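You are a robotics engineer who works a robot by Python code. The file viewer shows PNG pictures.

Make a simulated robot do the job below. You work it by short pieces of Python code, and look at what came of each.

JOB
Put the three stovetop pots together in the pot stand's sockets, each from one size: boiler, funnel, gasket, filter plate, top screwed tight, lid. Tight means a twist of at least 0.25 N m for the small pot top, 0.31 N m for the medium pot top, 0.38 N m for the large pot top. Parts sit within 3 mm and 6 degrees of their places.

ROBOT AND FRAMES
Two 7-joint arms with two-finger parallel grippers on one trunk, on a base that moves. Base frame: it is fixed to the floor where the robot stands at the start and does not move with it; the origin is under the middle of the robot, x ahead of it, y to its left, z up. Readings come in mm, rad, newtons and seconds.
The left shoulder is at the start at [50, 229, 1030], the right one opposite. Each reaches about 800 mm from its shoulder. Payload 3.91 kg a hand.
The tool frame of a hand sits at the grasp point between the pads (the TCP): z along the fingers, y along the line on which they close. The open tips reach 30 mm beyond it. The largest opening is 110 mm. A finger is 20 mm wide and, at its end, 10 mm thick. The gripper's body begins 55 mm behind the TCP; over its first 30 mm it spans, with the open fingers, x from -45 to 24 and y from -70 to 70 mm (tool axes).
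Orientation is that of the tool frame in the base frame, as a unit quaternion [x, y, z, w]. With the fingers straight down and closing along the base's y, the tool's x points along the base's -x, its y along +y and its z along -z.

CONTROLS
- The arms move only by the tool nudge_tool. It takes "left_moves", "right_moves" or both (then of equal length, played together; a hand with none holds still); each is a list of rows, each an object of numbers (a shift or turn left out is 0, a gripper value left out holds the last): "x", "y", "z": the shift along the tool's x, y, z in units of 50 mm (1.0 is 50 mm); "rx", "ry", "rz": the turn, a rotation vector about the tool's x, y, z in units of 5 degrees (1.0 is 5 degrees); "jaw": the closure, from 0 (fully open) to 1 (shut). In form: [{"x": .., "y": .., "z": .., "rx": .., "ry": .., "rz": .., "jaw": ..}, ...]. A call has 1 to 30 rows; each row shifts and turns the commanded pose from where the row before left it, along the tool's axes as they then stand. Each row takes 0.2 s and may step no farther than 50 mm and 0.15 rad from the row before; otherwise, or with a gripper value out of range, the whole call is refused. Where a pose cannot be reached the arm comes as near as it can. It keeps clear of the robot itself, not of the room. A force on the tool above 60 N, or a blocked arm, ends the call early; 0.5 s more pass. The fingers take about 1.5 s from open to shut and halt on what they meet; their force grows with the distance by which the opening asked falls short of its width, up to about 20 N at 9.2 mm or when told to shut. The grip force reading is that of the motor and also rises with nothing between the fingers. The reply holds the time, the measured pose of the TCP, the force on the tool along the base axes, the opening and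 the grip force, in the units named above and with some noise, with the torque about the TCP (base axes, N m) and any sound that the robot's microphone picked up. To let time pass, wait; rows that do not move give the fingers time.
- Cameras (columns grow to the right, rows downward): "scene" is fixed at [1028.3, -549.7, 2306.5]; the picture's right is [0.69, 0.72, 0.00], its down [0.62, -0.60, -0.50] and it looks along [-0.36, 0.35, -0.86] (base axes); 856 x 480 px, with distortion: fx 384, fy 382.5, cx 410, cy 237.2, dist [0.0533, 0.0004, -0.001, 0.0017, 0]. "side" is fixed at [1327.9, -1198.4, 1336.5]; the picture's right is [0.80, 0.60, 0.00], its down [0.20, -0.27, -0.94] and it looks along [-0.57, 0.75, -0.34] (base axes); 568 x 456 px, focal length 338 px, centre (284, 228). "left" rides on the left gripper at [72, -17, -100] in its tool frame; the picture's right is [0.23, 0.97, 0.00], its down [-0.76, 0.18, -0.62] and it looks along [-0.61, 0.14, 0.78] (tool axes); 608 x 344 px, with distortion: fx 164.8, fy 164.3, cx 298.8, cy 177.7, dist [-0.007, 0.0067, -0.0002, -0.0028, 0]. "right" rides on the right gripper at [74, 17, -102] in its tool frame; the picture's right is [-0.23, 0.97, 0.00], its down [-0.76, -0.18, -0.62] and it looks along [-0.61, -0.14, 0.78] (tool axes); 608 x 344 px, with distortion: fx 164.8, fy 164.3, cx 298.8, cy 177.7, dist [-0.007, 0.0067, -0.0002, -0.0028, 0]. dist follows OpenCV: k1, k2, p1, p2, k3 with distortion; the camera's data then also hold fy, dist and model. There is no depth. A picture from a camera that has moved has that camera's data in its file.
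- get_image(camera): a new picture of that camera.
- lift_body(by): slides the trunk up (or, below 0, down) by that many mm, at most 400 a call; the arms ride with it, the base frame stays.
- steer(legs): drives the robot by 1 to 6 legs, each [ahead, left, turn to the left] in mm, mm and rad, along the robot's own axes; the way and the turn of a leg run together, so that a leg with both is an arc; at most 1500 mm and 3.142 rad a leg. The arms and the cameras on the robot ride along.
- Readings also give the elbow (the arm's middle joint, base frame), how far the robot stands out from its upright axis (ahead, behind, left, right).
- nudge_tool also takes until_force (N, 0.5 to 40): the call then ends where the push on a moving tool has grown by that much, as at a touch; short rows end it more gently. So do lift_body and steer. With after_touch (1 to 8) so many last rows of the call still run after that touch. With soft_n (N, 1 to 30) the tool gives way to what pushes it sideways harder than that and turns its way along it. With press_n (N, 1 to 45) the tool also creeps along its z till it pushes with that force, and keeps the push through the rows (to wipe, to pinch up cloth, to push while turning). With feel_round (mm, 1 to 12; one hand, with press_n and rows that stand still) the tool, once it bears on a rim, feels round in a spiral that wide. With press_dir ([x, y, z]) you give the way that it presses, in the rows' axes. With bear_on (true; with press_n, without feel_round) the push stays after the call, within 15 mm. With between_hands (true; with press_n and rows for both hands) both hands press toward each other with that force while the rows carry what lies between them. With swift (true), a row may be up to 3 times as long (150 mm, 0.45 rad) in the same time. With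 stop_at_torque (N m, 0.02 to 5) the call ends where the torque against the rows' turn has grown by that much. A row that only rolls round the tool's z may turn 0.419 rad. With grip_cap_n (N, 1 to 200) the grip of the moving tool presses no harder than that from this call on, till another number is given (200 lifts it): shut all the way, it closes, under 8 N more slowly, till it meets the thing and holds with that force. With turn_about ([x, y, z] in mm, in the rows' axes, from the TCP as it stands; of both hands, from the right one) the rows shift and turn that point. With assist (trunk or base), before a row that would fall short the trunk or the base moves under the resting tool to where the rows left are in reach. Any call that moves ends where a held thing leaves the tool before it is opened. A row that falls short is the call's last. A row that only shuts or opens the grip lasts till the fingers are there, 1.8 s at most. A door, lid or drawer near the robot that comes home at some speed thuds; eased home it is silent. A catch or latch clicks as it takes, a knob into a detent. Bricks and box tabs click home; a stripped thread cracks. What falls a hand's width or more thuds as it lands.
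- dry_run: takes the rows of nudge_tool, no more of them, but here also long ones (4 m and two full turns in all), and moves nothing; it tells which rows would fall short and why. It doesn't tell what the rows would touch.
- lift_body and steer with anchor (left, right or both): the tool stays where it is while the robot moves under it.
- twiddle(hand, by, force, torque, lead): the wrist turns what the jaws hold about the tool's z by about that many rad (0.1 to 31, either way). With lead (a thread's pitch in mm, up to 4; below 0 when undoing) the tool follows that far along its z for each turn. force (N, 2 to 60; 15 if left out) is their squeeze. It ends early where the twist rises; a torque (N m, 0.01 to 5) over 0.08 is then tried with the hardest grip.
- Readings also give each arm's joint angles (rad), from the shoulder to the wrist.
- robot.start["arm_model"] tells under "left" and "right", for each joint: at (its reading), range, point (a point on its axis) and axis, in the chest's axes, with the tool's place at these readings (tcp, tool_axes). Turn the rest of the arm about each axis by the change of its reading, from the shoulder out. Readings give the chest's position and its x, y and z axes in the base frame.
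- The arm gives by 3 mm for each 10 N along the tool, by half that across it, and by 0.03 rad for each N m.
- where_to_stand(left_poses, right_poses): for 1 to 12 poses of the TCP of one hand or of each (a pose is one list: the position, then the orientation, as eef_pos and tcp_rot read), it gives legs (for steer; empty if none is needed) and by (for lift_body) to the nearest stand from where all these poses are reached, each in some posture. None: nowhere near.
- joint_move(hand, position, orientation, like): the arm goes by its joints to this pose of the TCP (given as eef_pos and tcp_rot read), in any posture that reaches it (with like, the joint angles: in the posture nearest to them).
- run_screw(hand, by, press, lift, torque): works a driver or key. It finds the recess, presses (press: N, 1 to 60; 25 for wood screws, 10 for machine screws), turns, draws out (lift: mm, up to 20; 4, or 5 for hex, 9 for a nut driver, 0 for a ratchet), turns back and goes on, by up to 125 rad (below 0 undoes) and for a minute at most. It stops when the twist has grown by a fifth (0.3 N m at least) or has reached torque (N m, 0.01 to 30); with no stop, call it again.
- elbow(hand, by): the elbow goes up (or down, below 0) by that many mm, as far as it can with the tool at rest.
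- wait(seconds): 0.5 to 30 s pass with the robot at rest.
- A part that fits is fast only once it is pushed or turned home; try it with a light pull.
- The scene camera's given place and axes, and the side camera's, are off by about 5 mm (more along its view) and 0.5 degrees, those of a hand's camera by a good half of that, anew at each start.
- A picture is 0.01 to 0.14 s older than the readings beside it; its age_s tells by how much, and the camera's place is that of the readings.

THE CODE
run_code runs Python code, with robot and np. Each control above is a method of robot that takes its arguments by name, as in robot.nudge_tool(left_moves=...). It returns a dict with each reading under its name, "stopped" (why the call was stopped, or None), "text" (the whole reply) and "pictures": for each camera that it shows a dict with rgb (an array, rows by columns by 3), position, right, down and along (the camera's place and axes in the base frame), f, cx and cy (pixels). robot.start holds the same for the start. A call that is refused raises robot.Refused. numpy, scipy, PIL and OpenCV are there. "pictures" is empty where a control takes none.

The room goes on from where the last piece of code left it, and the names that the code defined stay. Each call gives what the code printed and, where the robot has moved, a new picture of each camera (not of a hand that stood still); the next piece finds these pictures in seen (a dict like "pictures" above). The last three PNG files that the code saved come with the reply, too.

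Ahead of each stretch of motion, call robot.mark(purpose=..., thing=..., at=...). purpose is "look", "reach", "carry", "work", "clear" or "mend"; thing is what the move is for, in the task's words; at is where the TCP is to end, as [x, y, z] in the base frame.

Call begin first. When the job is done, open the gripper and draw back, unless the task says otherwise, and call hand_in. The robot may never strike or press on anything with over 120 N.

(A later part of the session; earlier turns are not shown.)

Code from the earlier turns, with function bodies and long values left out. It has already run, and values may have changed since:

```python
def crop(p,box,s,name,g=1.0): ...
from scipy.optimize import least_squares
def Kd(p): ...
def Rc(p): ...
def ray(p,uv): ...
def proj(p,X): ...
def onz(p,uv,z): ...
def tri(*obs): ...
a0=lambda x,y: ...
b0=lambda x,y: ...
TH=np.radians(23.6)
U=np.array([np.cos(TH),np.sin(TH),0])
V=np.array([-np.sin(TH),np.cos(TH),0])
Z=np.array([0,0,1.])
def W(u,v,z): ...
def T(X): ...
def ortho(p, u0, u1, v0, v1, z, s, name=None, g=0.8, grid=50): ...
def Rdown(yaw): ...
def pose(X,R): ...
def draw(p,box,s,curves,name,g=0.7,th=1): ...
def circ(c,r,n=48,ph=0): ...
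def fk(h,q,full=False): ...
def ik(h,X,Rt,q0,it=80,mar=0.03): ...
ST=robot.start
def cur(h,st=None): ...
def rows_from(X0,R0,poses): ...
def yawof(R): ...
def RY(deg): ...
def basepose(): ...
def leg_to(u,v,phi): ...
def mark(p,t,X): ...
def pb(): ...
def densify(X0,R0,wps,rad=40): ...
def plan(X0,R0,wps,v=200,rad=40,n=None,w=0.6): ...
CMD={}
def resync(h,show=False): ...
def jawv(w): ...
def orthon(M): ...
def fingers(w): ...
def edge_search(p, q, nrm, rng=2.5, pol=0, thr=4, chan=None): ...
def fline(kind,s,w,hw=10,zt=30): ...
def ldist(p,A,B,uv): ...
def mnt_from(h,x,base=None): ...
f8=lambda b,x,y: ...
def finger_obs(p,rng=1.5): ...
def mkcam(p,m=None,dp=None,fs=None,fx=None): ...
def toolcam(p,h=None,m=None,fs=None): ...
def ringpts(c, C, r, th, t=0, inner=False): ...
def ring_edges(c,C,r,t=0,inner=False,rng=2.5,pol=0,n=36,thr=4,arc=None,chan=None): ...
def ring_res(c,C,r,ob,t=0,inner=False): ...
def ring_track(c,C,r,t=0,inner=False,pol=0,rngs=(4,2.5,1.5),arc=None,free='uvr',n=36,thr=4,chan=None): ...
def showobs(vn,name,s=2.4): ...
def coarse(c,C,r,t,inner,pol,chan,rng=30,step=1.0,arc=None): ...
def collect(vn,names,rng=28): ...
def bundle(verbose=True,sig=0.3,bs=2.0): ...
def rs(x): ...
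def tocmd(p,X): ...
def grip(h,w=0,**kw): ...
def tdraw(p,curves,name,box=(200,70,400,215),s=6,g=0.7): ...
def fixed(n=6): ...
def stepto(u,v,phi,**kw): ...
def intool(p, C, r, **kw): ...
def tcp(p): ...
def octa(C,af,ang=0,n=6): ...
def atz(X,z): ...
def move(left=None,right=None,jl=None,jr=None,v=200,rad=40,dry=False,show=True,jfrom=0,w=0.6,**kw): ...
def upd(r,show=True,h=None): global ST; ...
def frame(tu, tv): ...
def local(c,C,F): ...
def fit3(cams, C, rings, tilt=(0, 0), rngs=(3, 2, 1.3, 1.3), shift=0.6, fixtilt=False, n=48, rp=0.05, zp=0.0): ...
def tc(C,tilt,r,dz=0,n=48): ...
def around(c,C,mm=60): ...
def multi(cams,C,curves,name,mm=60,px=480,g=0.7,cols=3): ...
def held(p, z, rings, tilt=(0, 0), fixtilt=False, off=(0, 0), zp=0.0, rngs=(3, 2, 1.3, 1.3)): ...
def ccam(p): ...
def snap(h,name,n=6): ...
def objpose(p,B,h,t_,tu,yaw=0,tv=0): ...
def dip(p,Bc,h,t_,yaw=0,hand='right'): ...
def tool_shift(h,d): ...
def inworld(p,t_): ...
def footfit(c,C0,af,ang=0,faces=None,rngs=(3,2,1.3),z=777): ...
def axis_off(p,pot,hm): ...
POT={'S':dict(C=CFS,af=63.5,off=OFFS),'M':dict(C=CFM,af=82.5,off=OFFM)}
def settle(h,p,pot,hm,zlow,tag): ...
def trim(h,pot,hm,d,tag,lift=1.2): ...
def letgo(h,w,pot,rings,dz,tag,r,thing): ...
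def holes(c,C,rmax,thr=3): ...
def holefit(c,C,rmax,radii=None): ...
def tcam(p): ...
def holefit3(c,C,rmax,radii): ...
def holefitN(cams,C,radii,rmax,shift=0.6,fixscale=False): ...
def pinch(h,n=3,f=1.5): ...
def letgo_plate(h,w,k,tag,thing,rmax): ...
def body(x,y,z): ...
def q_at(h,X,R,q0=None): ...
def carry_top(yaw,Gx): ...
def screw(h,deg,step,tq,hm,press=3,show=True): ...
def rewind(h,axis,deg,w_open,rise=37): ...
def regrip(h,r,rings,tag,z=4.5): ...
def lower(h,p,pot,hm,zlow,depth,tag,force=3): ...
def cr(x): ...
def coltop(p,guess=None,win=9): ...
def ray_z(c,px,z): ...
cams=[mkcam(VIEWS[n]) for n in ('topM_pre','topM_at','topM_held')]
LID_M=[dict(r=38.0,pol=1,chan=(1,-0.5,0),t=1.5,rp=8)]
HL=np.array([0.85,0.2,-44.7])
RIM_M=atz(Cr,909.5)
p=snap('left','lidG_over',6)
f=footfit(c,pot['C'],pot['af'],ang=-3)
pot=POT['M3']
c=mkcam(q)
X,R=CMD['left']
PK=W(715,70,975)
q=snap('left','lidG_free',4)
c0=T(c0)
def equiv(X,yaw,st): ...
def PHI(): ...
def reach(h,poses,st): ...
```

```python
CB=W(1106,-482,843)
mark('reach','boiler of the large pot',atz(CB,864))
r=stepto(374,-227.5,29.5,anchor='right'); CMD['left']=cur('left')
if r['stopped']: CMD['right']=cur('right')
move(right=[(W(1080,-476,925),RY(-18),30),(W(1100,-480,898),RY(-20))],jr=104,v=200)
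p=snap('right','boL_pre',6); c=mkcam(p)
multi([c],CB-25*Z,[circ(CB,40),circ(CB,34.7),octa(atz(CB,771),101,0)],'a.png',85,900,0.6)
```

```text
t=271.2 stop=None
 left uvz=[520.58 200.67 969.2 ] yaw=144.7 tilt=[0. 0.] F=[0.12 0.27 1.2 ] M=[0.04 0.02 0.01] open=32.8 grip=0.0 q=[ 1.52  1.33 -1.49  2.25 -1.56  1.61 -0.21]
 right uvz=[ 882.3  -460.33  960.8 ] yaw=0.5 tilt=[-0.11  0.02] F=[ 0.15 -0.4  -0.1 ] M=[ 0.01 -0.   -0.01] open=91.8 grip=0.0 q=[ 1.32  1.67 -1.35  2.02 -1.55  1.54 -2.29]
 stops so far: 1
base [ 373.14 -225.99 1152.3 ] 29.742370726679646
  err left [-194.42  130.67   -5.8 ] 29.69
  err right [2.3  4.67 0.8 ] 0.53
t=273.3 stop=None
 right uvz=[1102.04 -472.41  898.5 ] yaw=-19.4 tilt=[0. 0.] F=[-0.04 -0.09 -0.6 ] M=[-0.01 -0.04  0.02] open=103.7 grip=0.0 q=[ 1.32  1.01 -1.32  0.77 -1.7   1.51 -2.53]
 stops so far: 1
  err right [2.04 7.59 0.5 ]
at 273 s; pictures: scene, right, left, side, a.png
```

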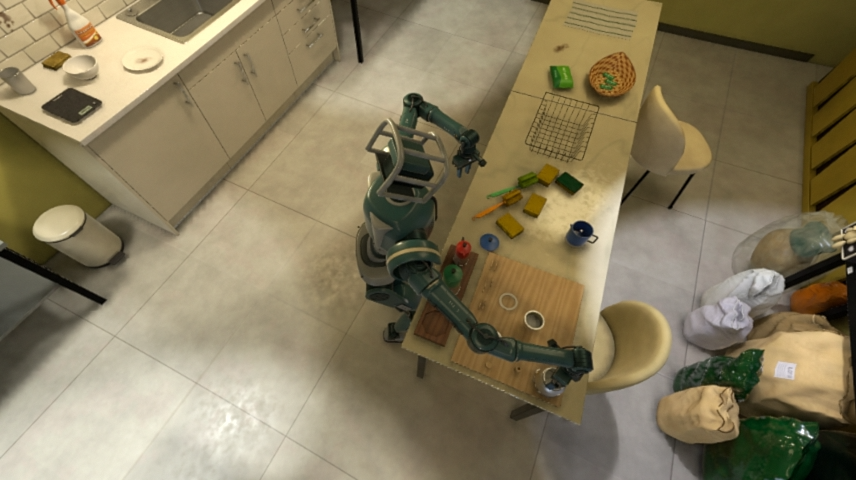

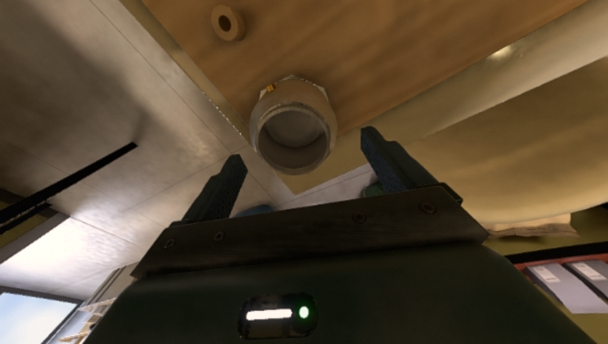

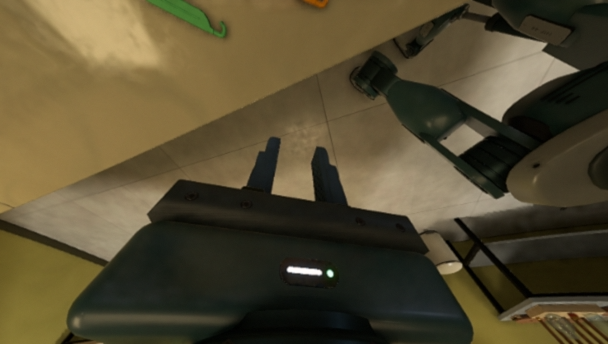

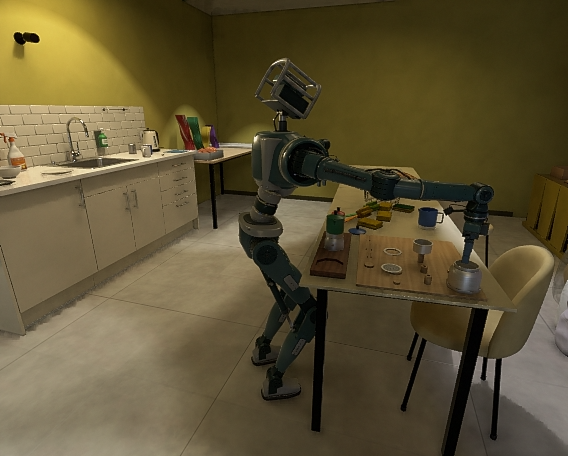

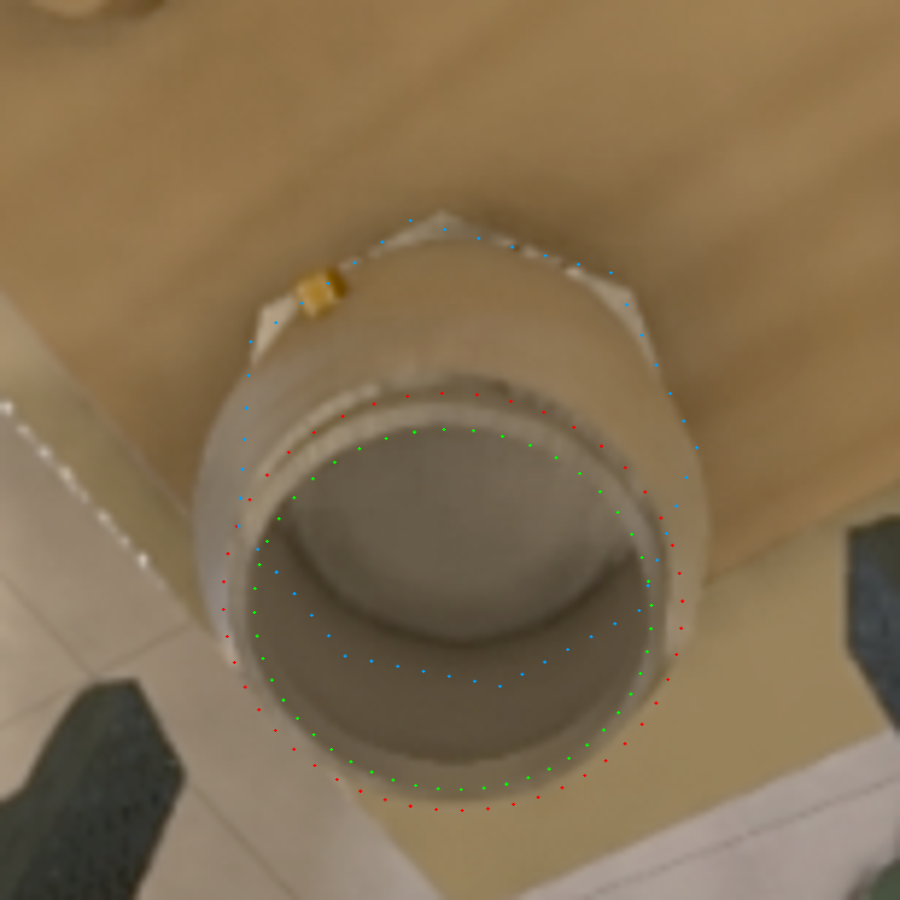

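```python
CMD['right']=(cur('right')[0],RY(yawof(cur('right')[1]))); p=snap('right','boL_pre',6); c=mkcam(p)
BL_R=[dict(r=34.7,inner=True,pol=1,rp=0.05)]
C,tl,rr=fit3([c,cams[0],cams[1]],CB,BL_R,fixtilt=True,shift=1.0)
C1,tl,rr1=fit3([c],C,[dict(r=rr[0],inner=True,pol=1,rp=10)],fixtilt=True)
def footfit2(c,C0,af,ang=0,faces=None,rngs=(3,2,1.3),z=771,ends=True):
    # as footfit, but only near the corners, where the bright top of the foot shows
    x=np.array([0,0,0.]); C0=atz(C0,z)
    az=np.degrees(np.arctan2(*T(c['position']-C0)[1::-1])); k0=int(np.round((az-ang)/45)); faces=faces or (k0-1,k0,k0+1)
    ss=np.r_[np.linspace(-0.19,-0.1,5),np.linspace(0.1,0.19,5)]
    def P3(x):
        out=[];nn=[]
        for k in faces:
            a_=TH+np.radians(45*k+ang+x[2]); n_=np.array([np.cos(a_),np.sin(a_),0]); t=np.array([-n_[1],n_[0],0])
            for s in ss: out.append(C0+x[0]*U+x[1]*V+n_*af/2+t*s*af); nn.append(n_)
        return np.array(out),np.array(nn)
    for rg in rngs:
        P_,n_=P3(x); q=proj(c,P_); tg=proj(c,P_+np.c_[-n_[:,1],n_[:,0],0*n_[:,0]]*0.1)-q; nr=np.c_[tg[:,1],-tg[:,0]]; nr/=np.linalg.norm(nr,axis=1)[:,None]
        nr*=np.sign(((proj(c,P_+0.1*n_)-q)*nr).sum(1))[:,None]
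        e,ok=edge_search(c,q,nr,rg,-1,2.5,(0,0.3,0.7))
        r=least_squares(lambda x:np.r_[(((proj(c,P3(x)[0])-e)*nr).sum(1))[ok],x[2]*0.1],x,loss='cauchy',f_scale=0.3); x=r.x
    return C0+x[0]*U+x[1]*V,ang+x[2],int(ok.sum()),float(np.median(np.abs(r.fun)))
for af in (100,101.5,103):
    f=footfit2(c,C1,af,-7,faces=(3,4,5),rngs=(2,1.3,1.3)); print(af,T(f[0]),f[1:])
f=footfit2(c,C1,101.5,-7,faces=(3,4,5),rngs=(2,1.3,1.3))
multi([c],CB-25*Z,[circ(C1,38),circ(C1,rr[0]),octa(f[0],101.5,f[1])],'a.png',70,1000,0.6)
```

```text
C [1104.14 -481.84  845.85] tilt [0. 0.] r [34.56] sd [0.49 0.17 0.93 0.01 0.01 0.21] [(0, 0, 38, 0.07), (1, 0, 36, 0.12), (2, 0, 36, 0.09)]
C [1104.15 -481.86  845.78] tilt [-0.  0.] r [34.56] sd [0.29 0.14 0.62 0.01 0.01 0.1 ] [(0, 0, 38, 0.08)]
100 [1104.2  -482.18  771.  ] (np.float64(-7.188798358404259), 26, 0.157520893142571)
101.5 [1105.   -482.43  771.  ] (np.float64(-7.388097227815709), 25, 0.09558962420048536)
103 [1105.82 -482.67  771.  ] (np.float64(-7.531296652329124), 25, 0.11797378271779257)
at 273 s; pictures: a.png
```

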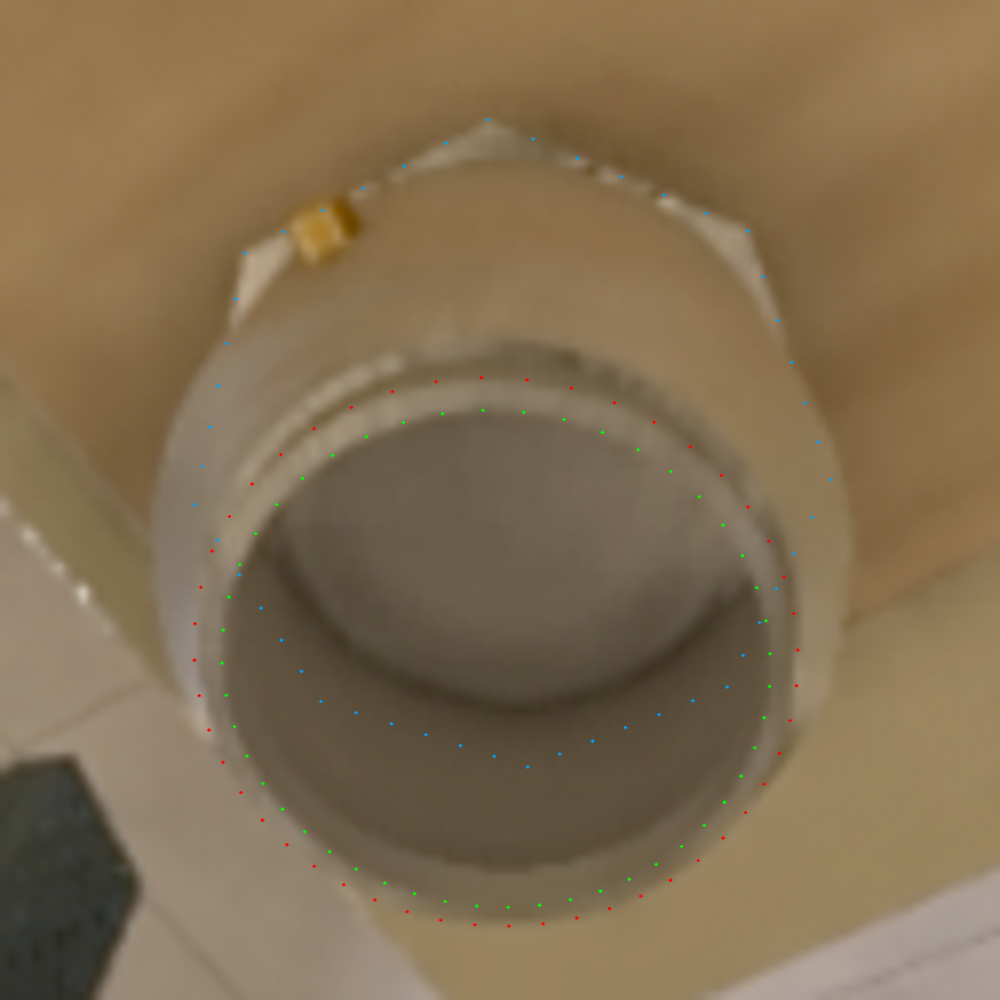

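```python
CB=C1; BL_R=[dict(r=34.56,inner=True,pol=1,rp=10)]; R=CMD['right'][1]
G=tocmd(p,CB+20*Z)
move(right=[(G+15*Z,R,8),(G,R)],v=70,jr=96)
p=snap('right','boL_at',5); t_,tl,rr,ct=held(p,20,BL_R,fixtilt=True)
multi([ct],W(*t_)-15*Z,[circ(W(*t_),34.56)],'a.png',70,800,0.6)
```

```text
t=274.7 stop=None
 right uvz=[1103.2  -482.74  863.8 ] yaw=-19.4 tilt=[0. 0.] F=[ 0.06 -0.35 -0.6 ] M=[0.02 0.01 0.01] open=95.5 grip=0.0 q=[ 1.26  0.97 -1.31  0.68 -1.68  1.43 -2.6 ]
 stops so far: 1
  err right [-1.31 -0.61 -0.75]
C [  0.16   1.46 -19.82] tilt [-0. -0.] r [34.56] sd [0.25 0.11 0.45 0.01 0.01 0.1 ] [(0, 0, 35, 0.04)]
at 275 s; pictures: scene, right, side, a.png
```

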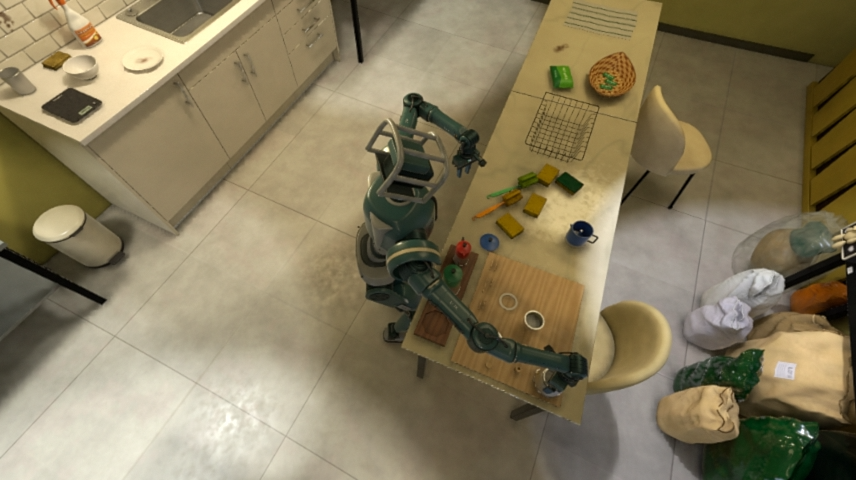

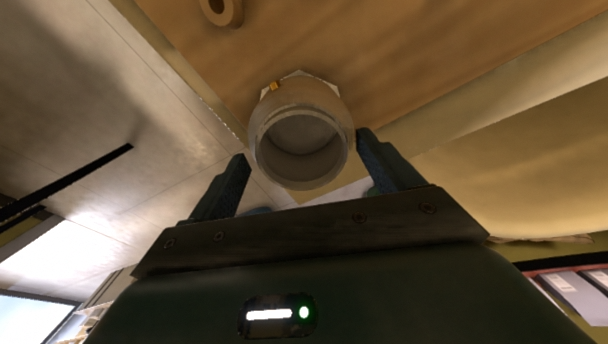

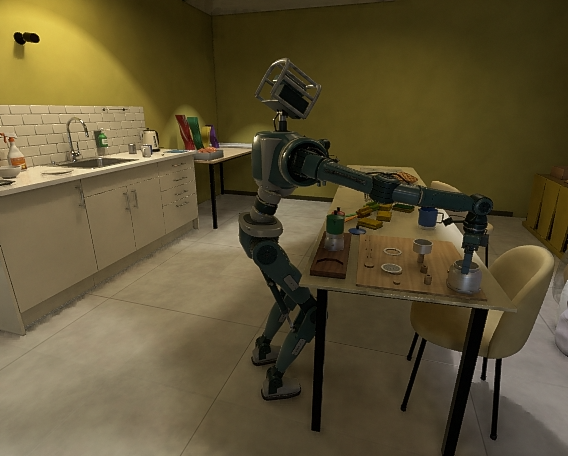

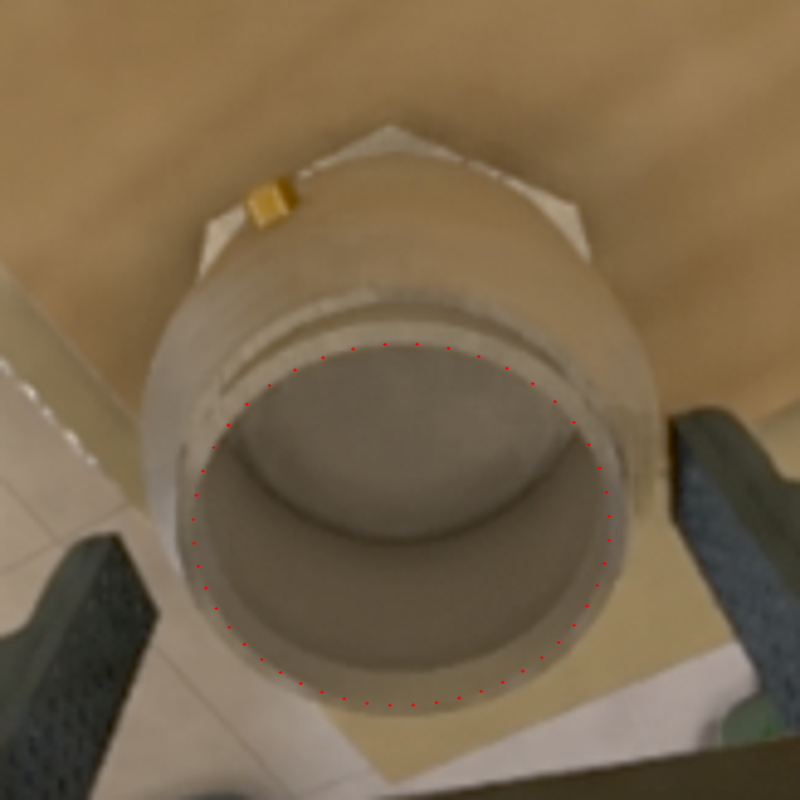

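```python
def close_on(h,t_,wpre,dv=0.0):
    R=CMD[h][1]; X1=tool_shift(h,(t_[0]*0.7,t_[1]+dv,0)); rows=[]
    if np.hypot(t_[0]*0.7,t_[1]+dv)>0.6:
        rows=rows_from(*CMD[h],[(X1,R)]); rows[0]['jaw']=jawv(wpre); CMD[h]=(X1,R)
    upd(robot.nudge_tool(**{h+'_moves':rows+[{'jaw':1.0}]}),True,h)
close_on('right',t_,85,0.2)
p=snap('right','boL_held',5); t_,tl,rr,ct=held(p,20,BL_R,fixtilt=True)
f=footfit2(ct,W(*t_),100.5,12,faces=(2,3,4),rngs=(2,1.3,1.3),z=t_[2]-74.5); print(T(f[0]),f[1:])
multi([ct],W(*t_)-15*Z,[circ(W(*t_),34.56),octa(f[0],100.5,f[1])],'a.png',70,800,0.6)
```

```text
t=275.8 stop=None
 right uvz=[1105.01 -482.11  866.8 ] yaw=-19.4 tilt=[0.04 0.11] F=[-1.12 -0.82  4.3 ] M=[0.   0.01 0.02] open=74.4 grip=19.7 q=[ 1.26  0.97 -1.31  0.67 -1.68  1.44 -2.6 ]
 stops so far: 1
C [ -1.82   0.65 -16.64] tilt [-0.  0.] r [34.56] sd [0.28 0.19 0.47 0.01 0.01 0.1 ] [(0, 0, 39, 0.3)]
[ -0.74  -0.23 -91.14] (np.float64(11.874147331397383), 25, 0.13266632345708787)
at 276 s; pictures: scene, right, side, a.png
```

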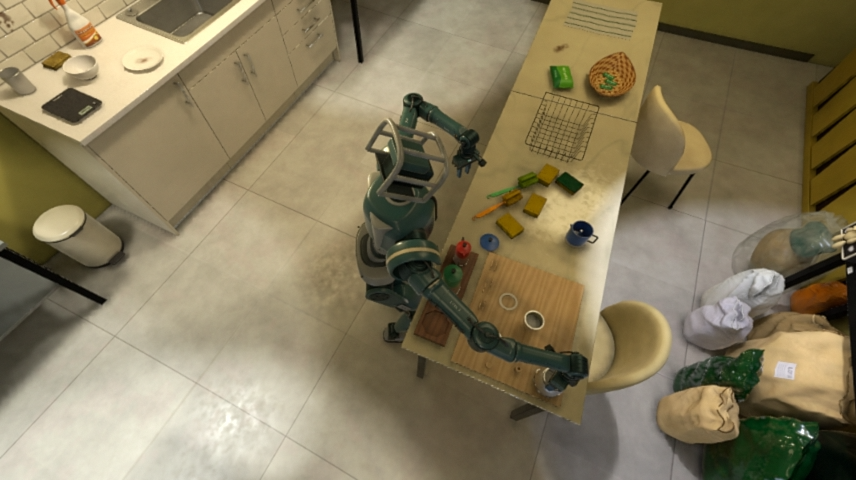

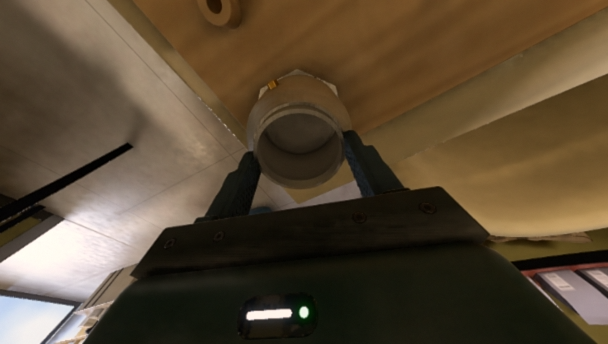

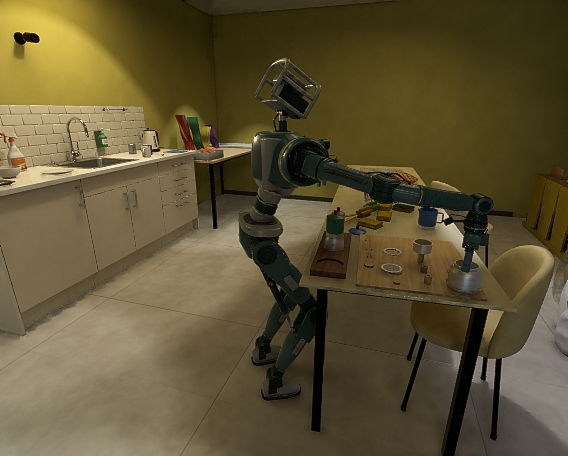

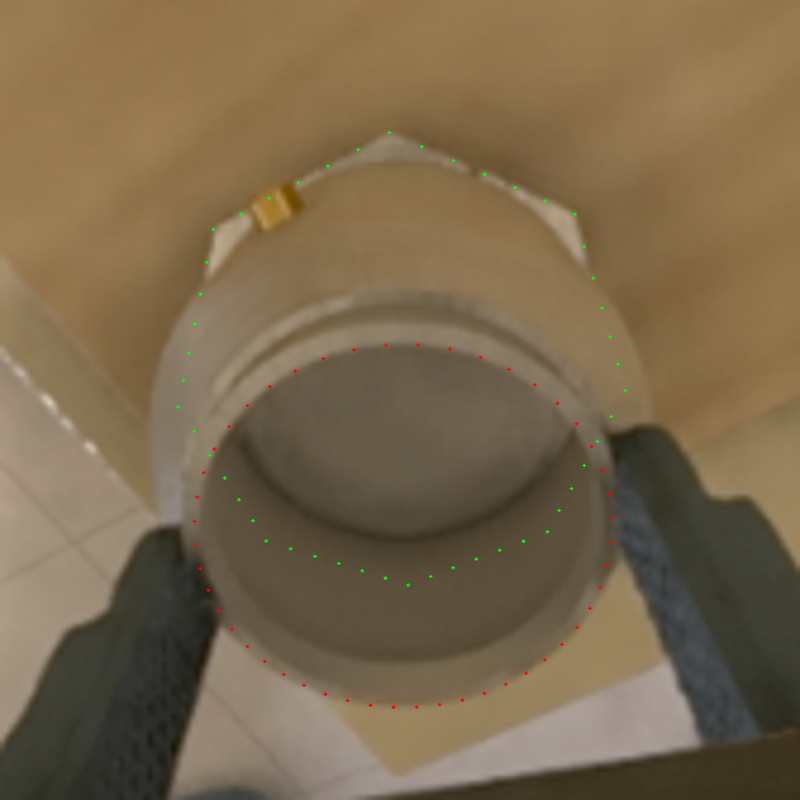

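```python
X,R=CMD['right']; mark('carry','boiler of the large pot',W(642.5,-435.5,874))
move(right=[(X+30*Z,R,12),(X+W(-22,2,56),R)],v=90)
p=snap('right','boL_up',5); t_,tl,rr,ct=held(p,22.8,BL_R,fixtilt=True,rngs=(1.3,1.3,1.3))
f=footfit2(ct,W(*t_),100.5,12,faces=(2,3,4),rngs=(2,1.3,1.3),z=t_[2]-74.5); print(T(f[0]),f[1:])
multi([ct],W(*t_)-15*Z,[circ(W(*t_),34.56),octa(f[0],100.5,f[1])],'a.png',70,800,0.6)
```

```text
t=277.3 stop=None
 right uvz=[1084.25 -479.92  919.8 ] yaw=-19.4 tilt=[-0.11  0.04] F=[ 0.76 -0.01 -1.9 ] M=[ 0.02  0.01 -0.01] open=74.4 grip=19.7 q=[ 1.32  1.11 -1.3   0.95 -1.69  1.55 -2.46]
 stops so far: 1
  err right [ 1.08 -1.31 -0.75]
C [ -0.58  -0.03 -21.58] tilt [-0.  0.] r [34.56] sd [0.25 0.12 0.49 0.01 0.01 0.1 ] [(0, 0, 29, 0.03)]
[ -0.2   -0.02 -96.08] (np.float64(11.683042852271697), 24, 0.056081824718034134)
at 277 s; pictures: scene, right, side, a.png
```

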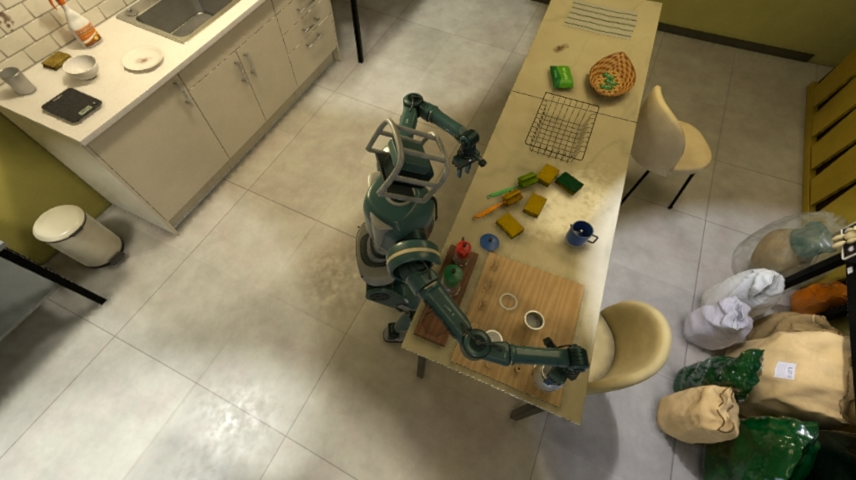

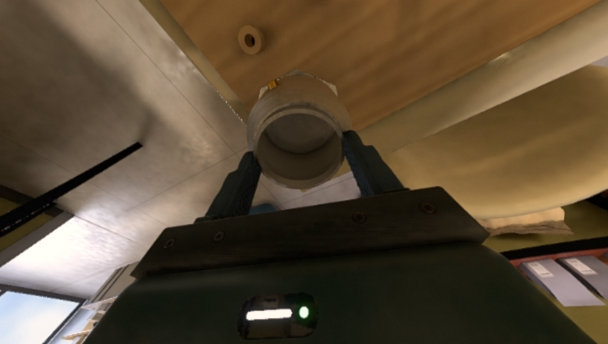

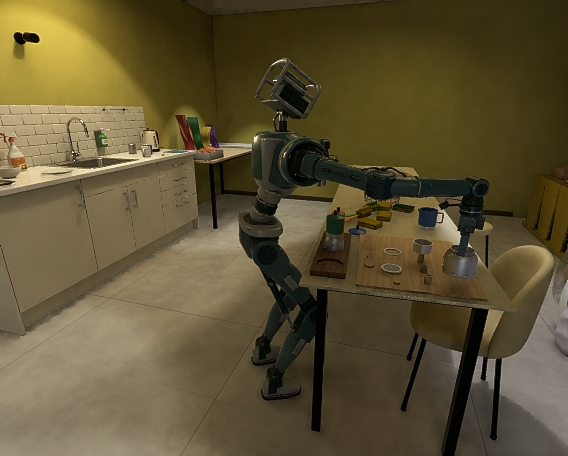

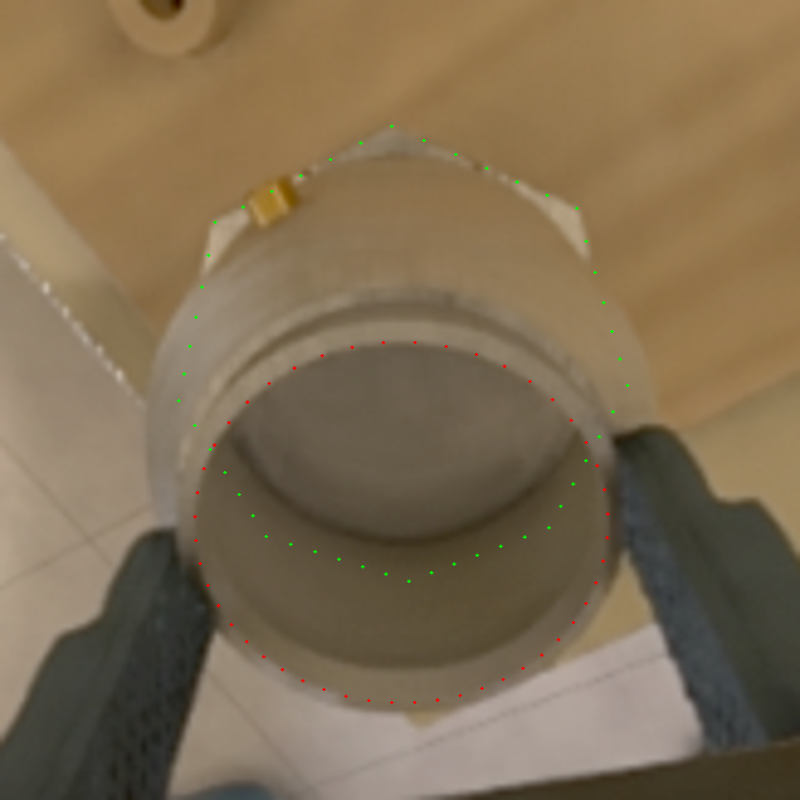

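```python
HB=np.array([-0.4,0,-96.1]); SL=W(642.5,-435.5,775)
for st in [(374,-135,0),(374,-150,0)]:
    print(st,reach('right',[(W(780,-445,920),-12),(atz(SL,900),-12),(atz(SL,872),-12),(atz(SL,872)-6*U,-12)],st)[:150])
    print(st,reach('right',[(W(991,-299,900),0),(W(994,-299,866),0),(W(991.5,-299,930),0)],st)[:150])
for st in [(373,-135,-27),(373,-135,-29),(373,-150,-29),(373,-170,-29)]:
    print(st,'top',reach('left',[(W(900,100,950),150),(W(1080,184,900),165),(W(1090,184,851),165),(W(1088,184,900),165)],st)[:150])
    print(st,'sock',reach('left',[(W(900,0,1000),170),(W(760,-330,1000),200),(atz(SL,960),220),(atz(SL,935),220)],st)[:150])
    print(st,'lid L',reach('left',[(W(760,0,950),120),(W(734.4,20.8,850),120),(W(734.4,20.8,800),120)],st)[:150])
    print(st,'lid R',reach('right',[(W(700,-200,1000),0),(W(734.4,20.8,850),0),(W(734.4,20.8,800),0)],st)[:150])
```

```text
(374, -135, 0) every row is in reach
(374, -135, 0) every row is in reach
(374, -150, 0) every row is in reach
(374, -150, 0) every row is in reach
(373, -135, -27) top every row is in reach
(373, -135, -27) sock every row is in reach
(373, -135, -27) lid L every row is in reach
(373, -135, -27) lid R right hand would fall short: row 2, 3 (row 2: joint 2 at its end (1 is at the shoulder); short by 113.0 mm and 0.0 rad; no clear posture reaches the l
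(373, -135, -29) top every row is in reach
(373, -135, -29) sock every row is in reach
(373, -135, -29) lid L every row is in reach
(373, -135, -29) lid R right hand would fall short: row 2, 3 (row 2: joint 2 at its end (1 is at the shoulder); short by 126.0 mm and 0.0 rad; no clear posture reaches the l
(373, -150, -29) top every row is in reach
(373, -150, -29) sock every row is in reach
(373, -150, -29) lid L every row is in reach
(373, -150, -29) lid R right hand would fall short: row 2, 3 (row 2: joint 2 at its end (1 is at the shoulder); short by 145.0 mm and 0.0 rad; no clear posture reaches the l
(373, -170, -29) top every row is in reach
(373, -170, -29) sock every row is in reach
(373, -170, -29) lid L every row is in reach
(373, -170, -29) lid R right hand would fall short: row 2, 3 (row 2: joint 2 at its end (1 is at the shoulder); short by 167.0 mm and 0.0 rad; no clear posture reaches the l
at 277 s; pictures: scene, side
```

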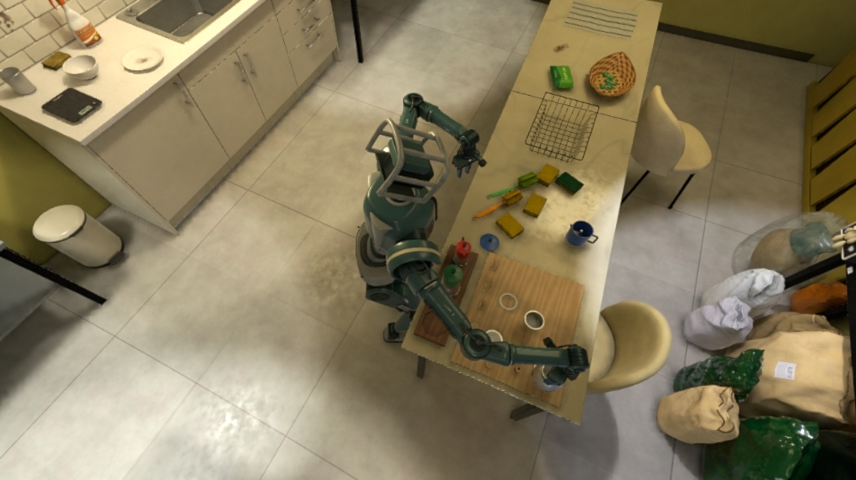

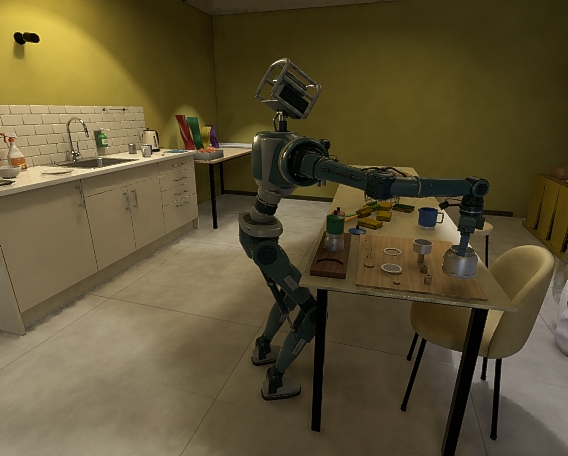

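```python
move(right=[(W(790,-445,917),RY(-11.7))],v=170)
r=stepto(374,-145,0,anchor='right'); CMD['left']=cur('left')
X,R=cur('right'); CMD['right']=(X,RY(yawof(R)))
p=snap('right','boL_way',6); c=mkcam(p)
t_,tl,rr,ct=held(p,21.6,BL_R,fixtilt=True,rngs=(1.3,1.3,1.3))
f=footfit2(ct,W(*t_),100.5,12,faces=(2,3,4),rngs=(2,1.3,1.3),z=t_[2]-74.5); print(T(f[0]),f[1:])
draw(c,(150,0,450,200),3.5,[octa(SL,102.5,0)],'a.png',0.6);
```

```text
t=280.1 stop=None
 right uvz=[ 789.91 -447.25  916.7 ] yaw=-11.8 tilt=[-0.14 -0.07] F=[-0.99 -0.77 -2.4 ] M=[-0.05  0.02 -0.02] open=74.4 grip=20.1 q=[ 1.15  1.83 -1.39  2.37 -1.66  1.34 -1.86]
 stops so far: 1
  err right [-0.09 -2.25 -0.3 ]
t=284.8 stop=None
 left uvz=[711.88 154.96 969.  ] yaw=115.2 tilt=[0. 0.] F=[-0.02  0.45 -0.5 ] M=[-0.02 -0.01  0.01] open=32.8 grip=0.0 q=[ 1.52  1.33 -1.49  2.25 -1.56  1.6  -0.21]
 right uvz=[ 789.94 -445.19  917.7 ] yaw=-11.5 tilt=[-0.25 -0.04] F=[-0.55  0.24 -3.2 ] M=[-0.04 -0.01  0.01] open=74.4 grip=19.8 q=[ 1.27  1.13 -1.36  1.94 -1.71  1.57 -2.14]
 stops so far: 1
base [ 374.23 -145.05 1152.5 ] 0.005861159389914269
  err left [191.3  -45.71  -0.2 ] -29.51
  err right [-0.06 -0.19  0.7 ] 0.16
C [ -0.56  -0.02 -21.54] tilt [-0.  0.] r [34.56] sd [0.25 0.11 0.43 0.01 0.01 0.1 ] [(0, 0, 40, 0.06)]
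[ -0.57  -0.08 -96.04] (np.float64(11.177864386485663), 24, 0.1482427903979403)
at 285 s; pictures: scene, right, left, side, a.png
```

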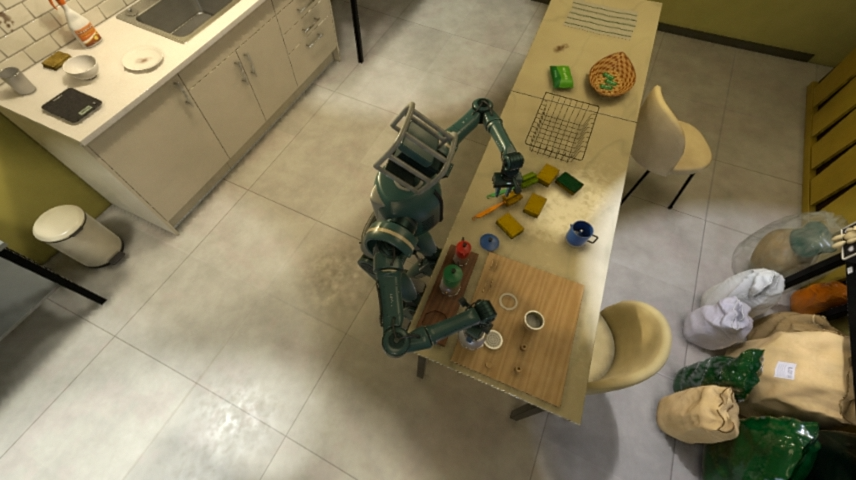

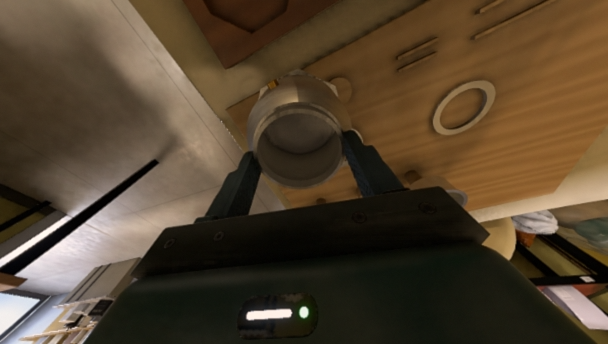

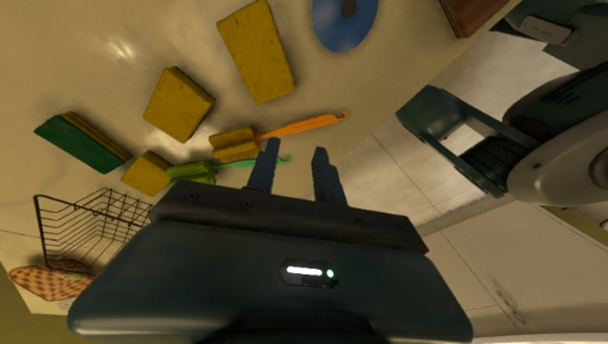

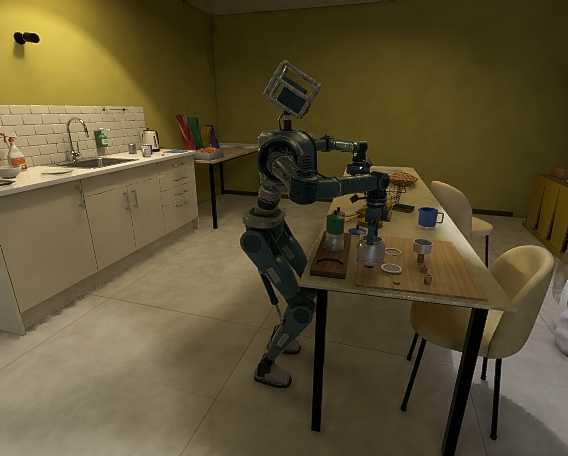

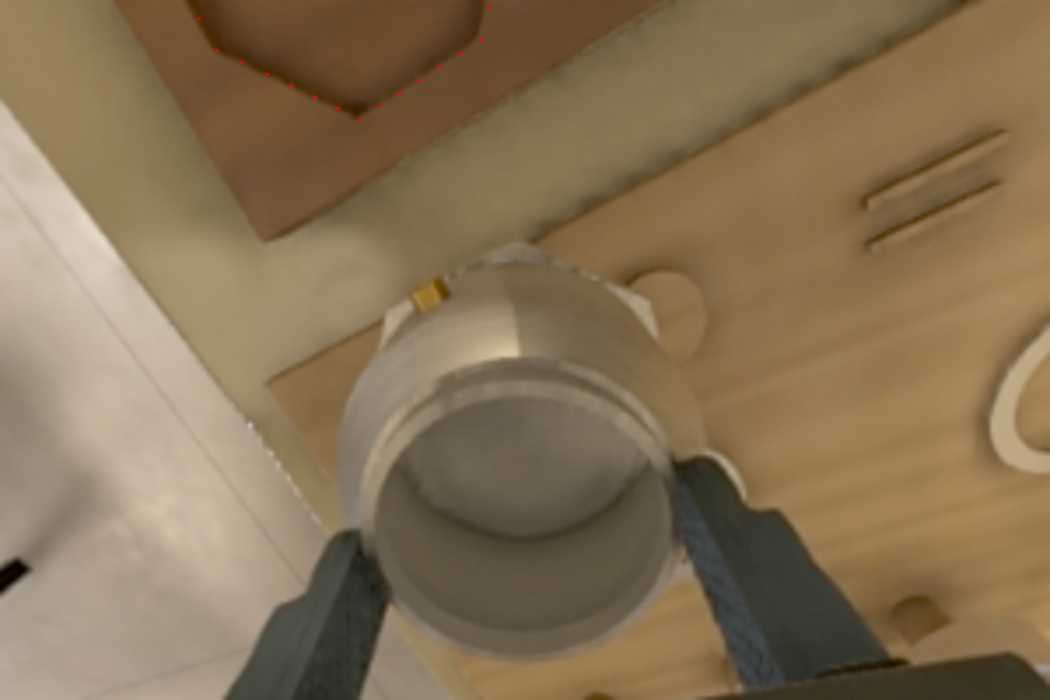

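```python
R=RY(-11.5)
move(right=[(W(690,-437,900),R)],v=130)
p=snap('right','boL_near',6); c=mkcam(p)
multi([c],SL,[octa(SL,102.5,0)],'a.png',80,1000,0.6)
```

```text
t=286.3 stop=None
 right uvz=[ 688.84 -436.81  901.1 ] yaw=-11.7 tilt=[-0.25 -0.04] F=[ 0.05 -0.13 -2.  ] M=[ 0.    0.01 -0.02] open=74.4 grip=19.9 q=[ 1.17  1.35 -1.38  2.32 -1.77  1.48 -1.97]
 stops so far: 1
  err right [-1.16  0.19  1.1 ]
at 286 s; pictures: scene, right, side, a.png
```

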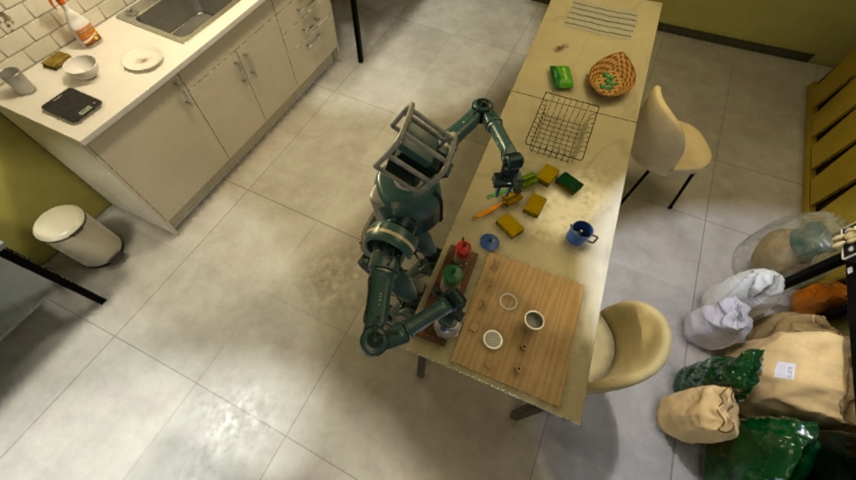

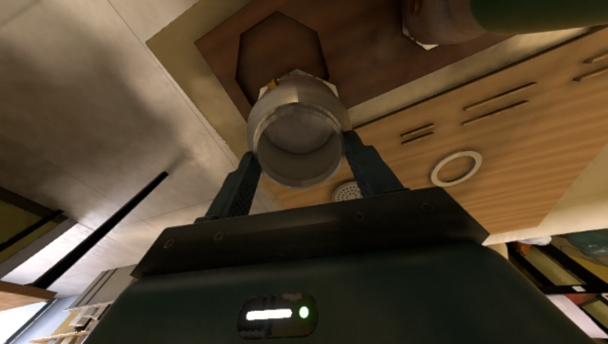

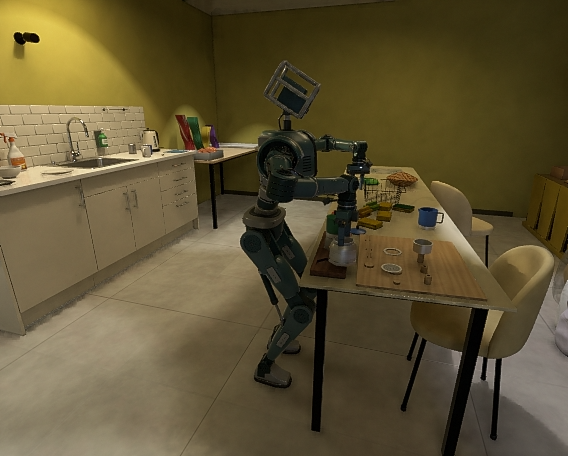

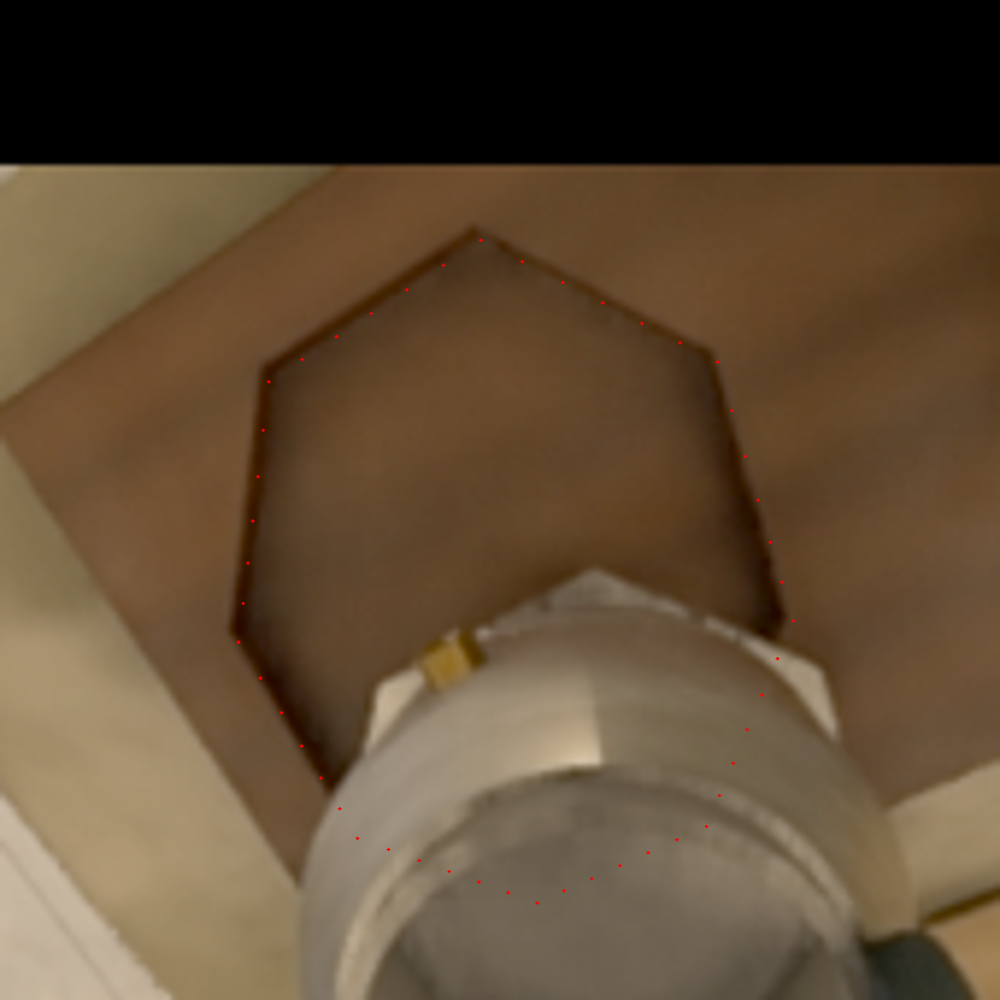

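```python
def sockfit(c,C0,af,faces,rngs=(3,2,1.3),freeaf=True,pol=1,ss=np.linspace(-0.17,0.17,9)):
    x=np.zeros(4)
    def P3(x):
        out=[];nn=[]
        for k in faces:
            a_=TH+np.radians(45*k+x[2]); n_=np.array([np.cos(a_),np.sin(a_),0]); t=np.array([-n_[1],n_[0],0])
            for s in ss: out.append(C0+x[0]*U+x[1]*V+n_*(af+x[3])/2+t*s*af); nn.append(n_)
        return np.array(out),np.array(nn)
    for rg in rngs:
        P_,n_=P3(x); q=proj(c,P_); tg=proj(c,P_+np.c_[-n_[:,1],n_[:,0],0*n_[:,0]]*0.1)-q; nr=np.c_[tg[:,1],-tg[:,0]]; nr/=np.linalg.norm(nr,axis=1)[:,None]
        nr*=np.sign(((proj(c,P_+0.1*n_)-q)*nr).sum(1))[:,None]
        e,ok=edge_search(c,q,nr,rg,pol,2.0,(0.5,0.3,0.2))
        r=least_squares(lambda x:np.r_[(((proj(c,P3(x)[0])-e)*nr).sum(1))[ok],x[2]*0.1,x[3]*(0.05 if freeaf else 10)],x,loss='cauchy',f_scale=0.3); x=r.x
    return C0+x[0]*U+x[1]*V,x[2],af+x[3],int(ok.sum()),float(np.median(np.abs(r.fun)))
sf=sockfit(c,SL,102.5,(2,3,4,5,6)); print(T(sf[0]),sf[1:])
t_,tl,rr,ct=held(p,21.6,BL_R,fixtilt=True,rngs=(1.3,1.3,1.3))
for af in (99.5,100.5):
    f=footfit2(ct,W(*t_),af,12,faces=(2,3,4),rngs=(2,1.3,1.3),z=t_[2]-74.5); print(T(f[0]),f[1:])
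fm=footfit(c,POT['M3']['C'],82.5,ang=-3); print('M foot',T(fm[0]),fm[1:])
multi([c],SL,[octa(sf[0],sf[2],sf[1])],'a.png',80,900,0.6)
```

```text
[ 640.35 -436.    775.  ] (np.float64(-0.44573494765280436), np.float64(102.48500941765178), 44, 0.06362328843140103)
C [ -0.56  -0.05 -21.53] tilt [-0. -0.] r [34.56] sd [0.29 0.12 0.45 0.01 0.01 0.1 ] [(0, 0, 32, 0.06)]
[ -0.94   0.05 -96.03] (np.float64(11.815624194823235), 25, 0.12557933594826423)
[ -0.42  -0.06 -96.03] (np.float64(11.784190853106963), 25, 0.13381541358742738)
M foot [ 641.49 -264.67  777.  ] (np.float64(0.041639786532726104), 13, 0.12027160122002259)
at 286 s; pictures: a.png
```

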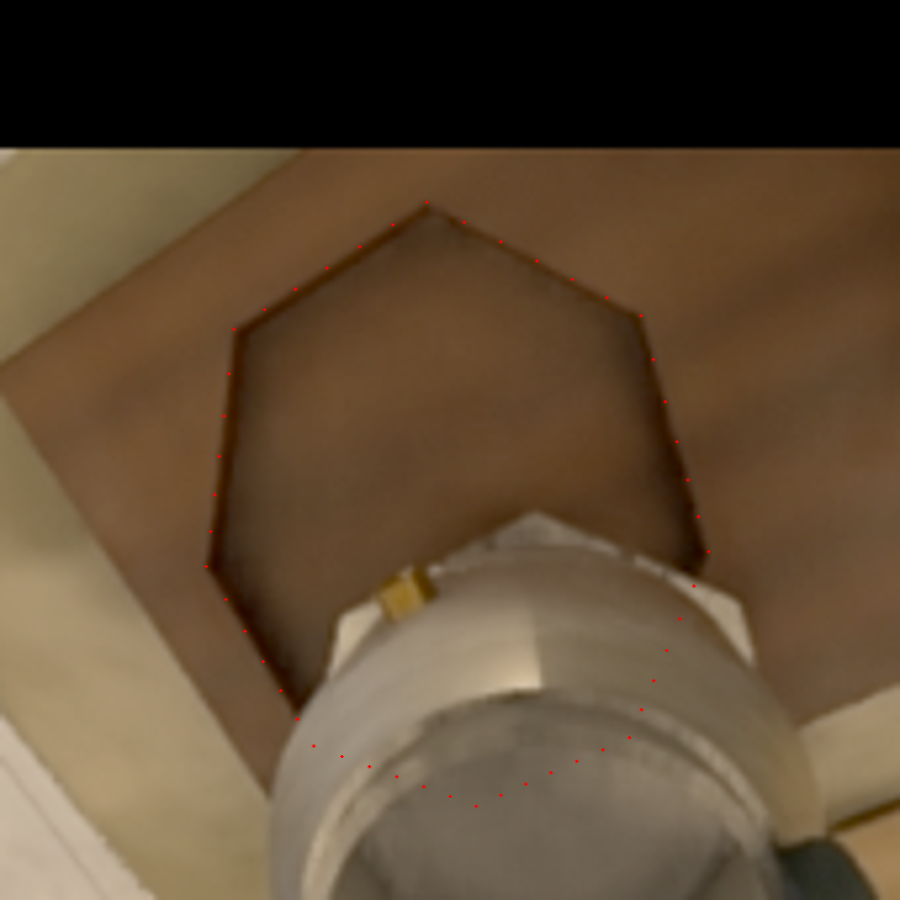

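```python
SL=sf[0]; HB=np.array([-0.5,-0.05,-107.0]); R=RY(-12.1)
def overgoal(p,Xw,hm,R):
    Rm=R*(p['cmd'][1].inv()*p['R'])
    return tocmd(p,Xw-(Rm*RY(0).inv()).apply(W(*hm)))
G=overgoal(p,SL+10*Z,HB,R)
move(right=[(G+4*Z,R,4),(G,R)],v=70)
p=snap('right','boL_over',6); c=mkcam(p)
sf=sockfit(c,SL,102.5,(3,4,5),freeaf=False,rngs=(1.5,1.3,1.3)); print(T(sf[0]),sf[1:],'foot',T(inworld(p,HB)))
multi([c],SL-20*U,[octa(SL,102.5,-0.45),octa(inworld(p,HB)+11*Z,100.3,yawof(p['R'])+11.8)],'a.png',65,1000,0.6)
```

```text
t=287.9 stop=None
 right uvz=[ 642.78 -436.33  890.4 ] yaw=-12.1 tilt=[-0.25 -0.04] F=[ 0.41 -0.07 -3.2 ] M=[ 0.02 -0.01 -0.01] open=74.4 grip=19.5 q=[ 1.1   1.46 -1.41  2.47 -1.85  1.42 -1.9 ]
 stops so far: 1
  err right [0.02 1.04 0.29]
[ 640.1  -436.25  775.  ] (np.float64(-0.9027551246012132), np.float64(102.49908710378608), 21, 0.09027551246012133) foot [ 640.84 -436.81  784.54]
at 288 s; pictures: scene, right, side, a.png
```

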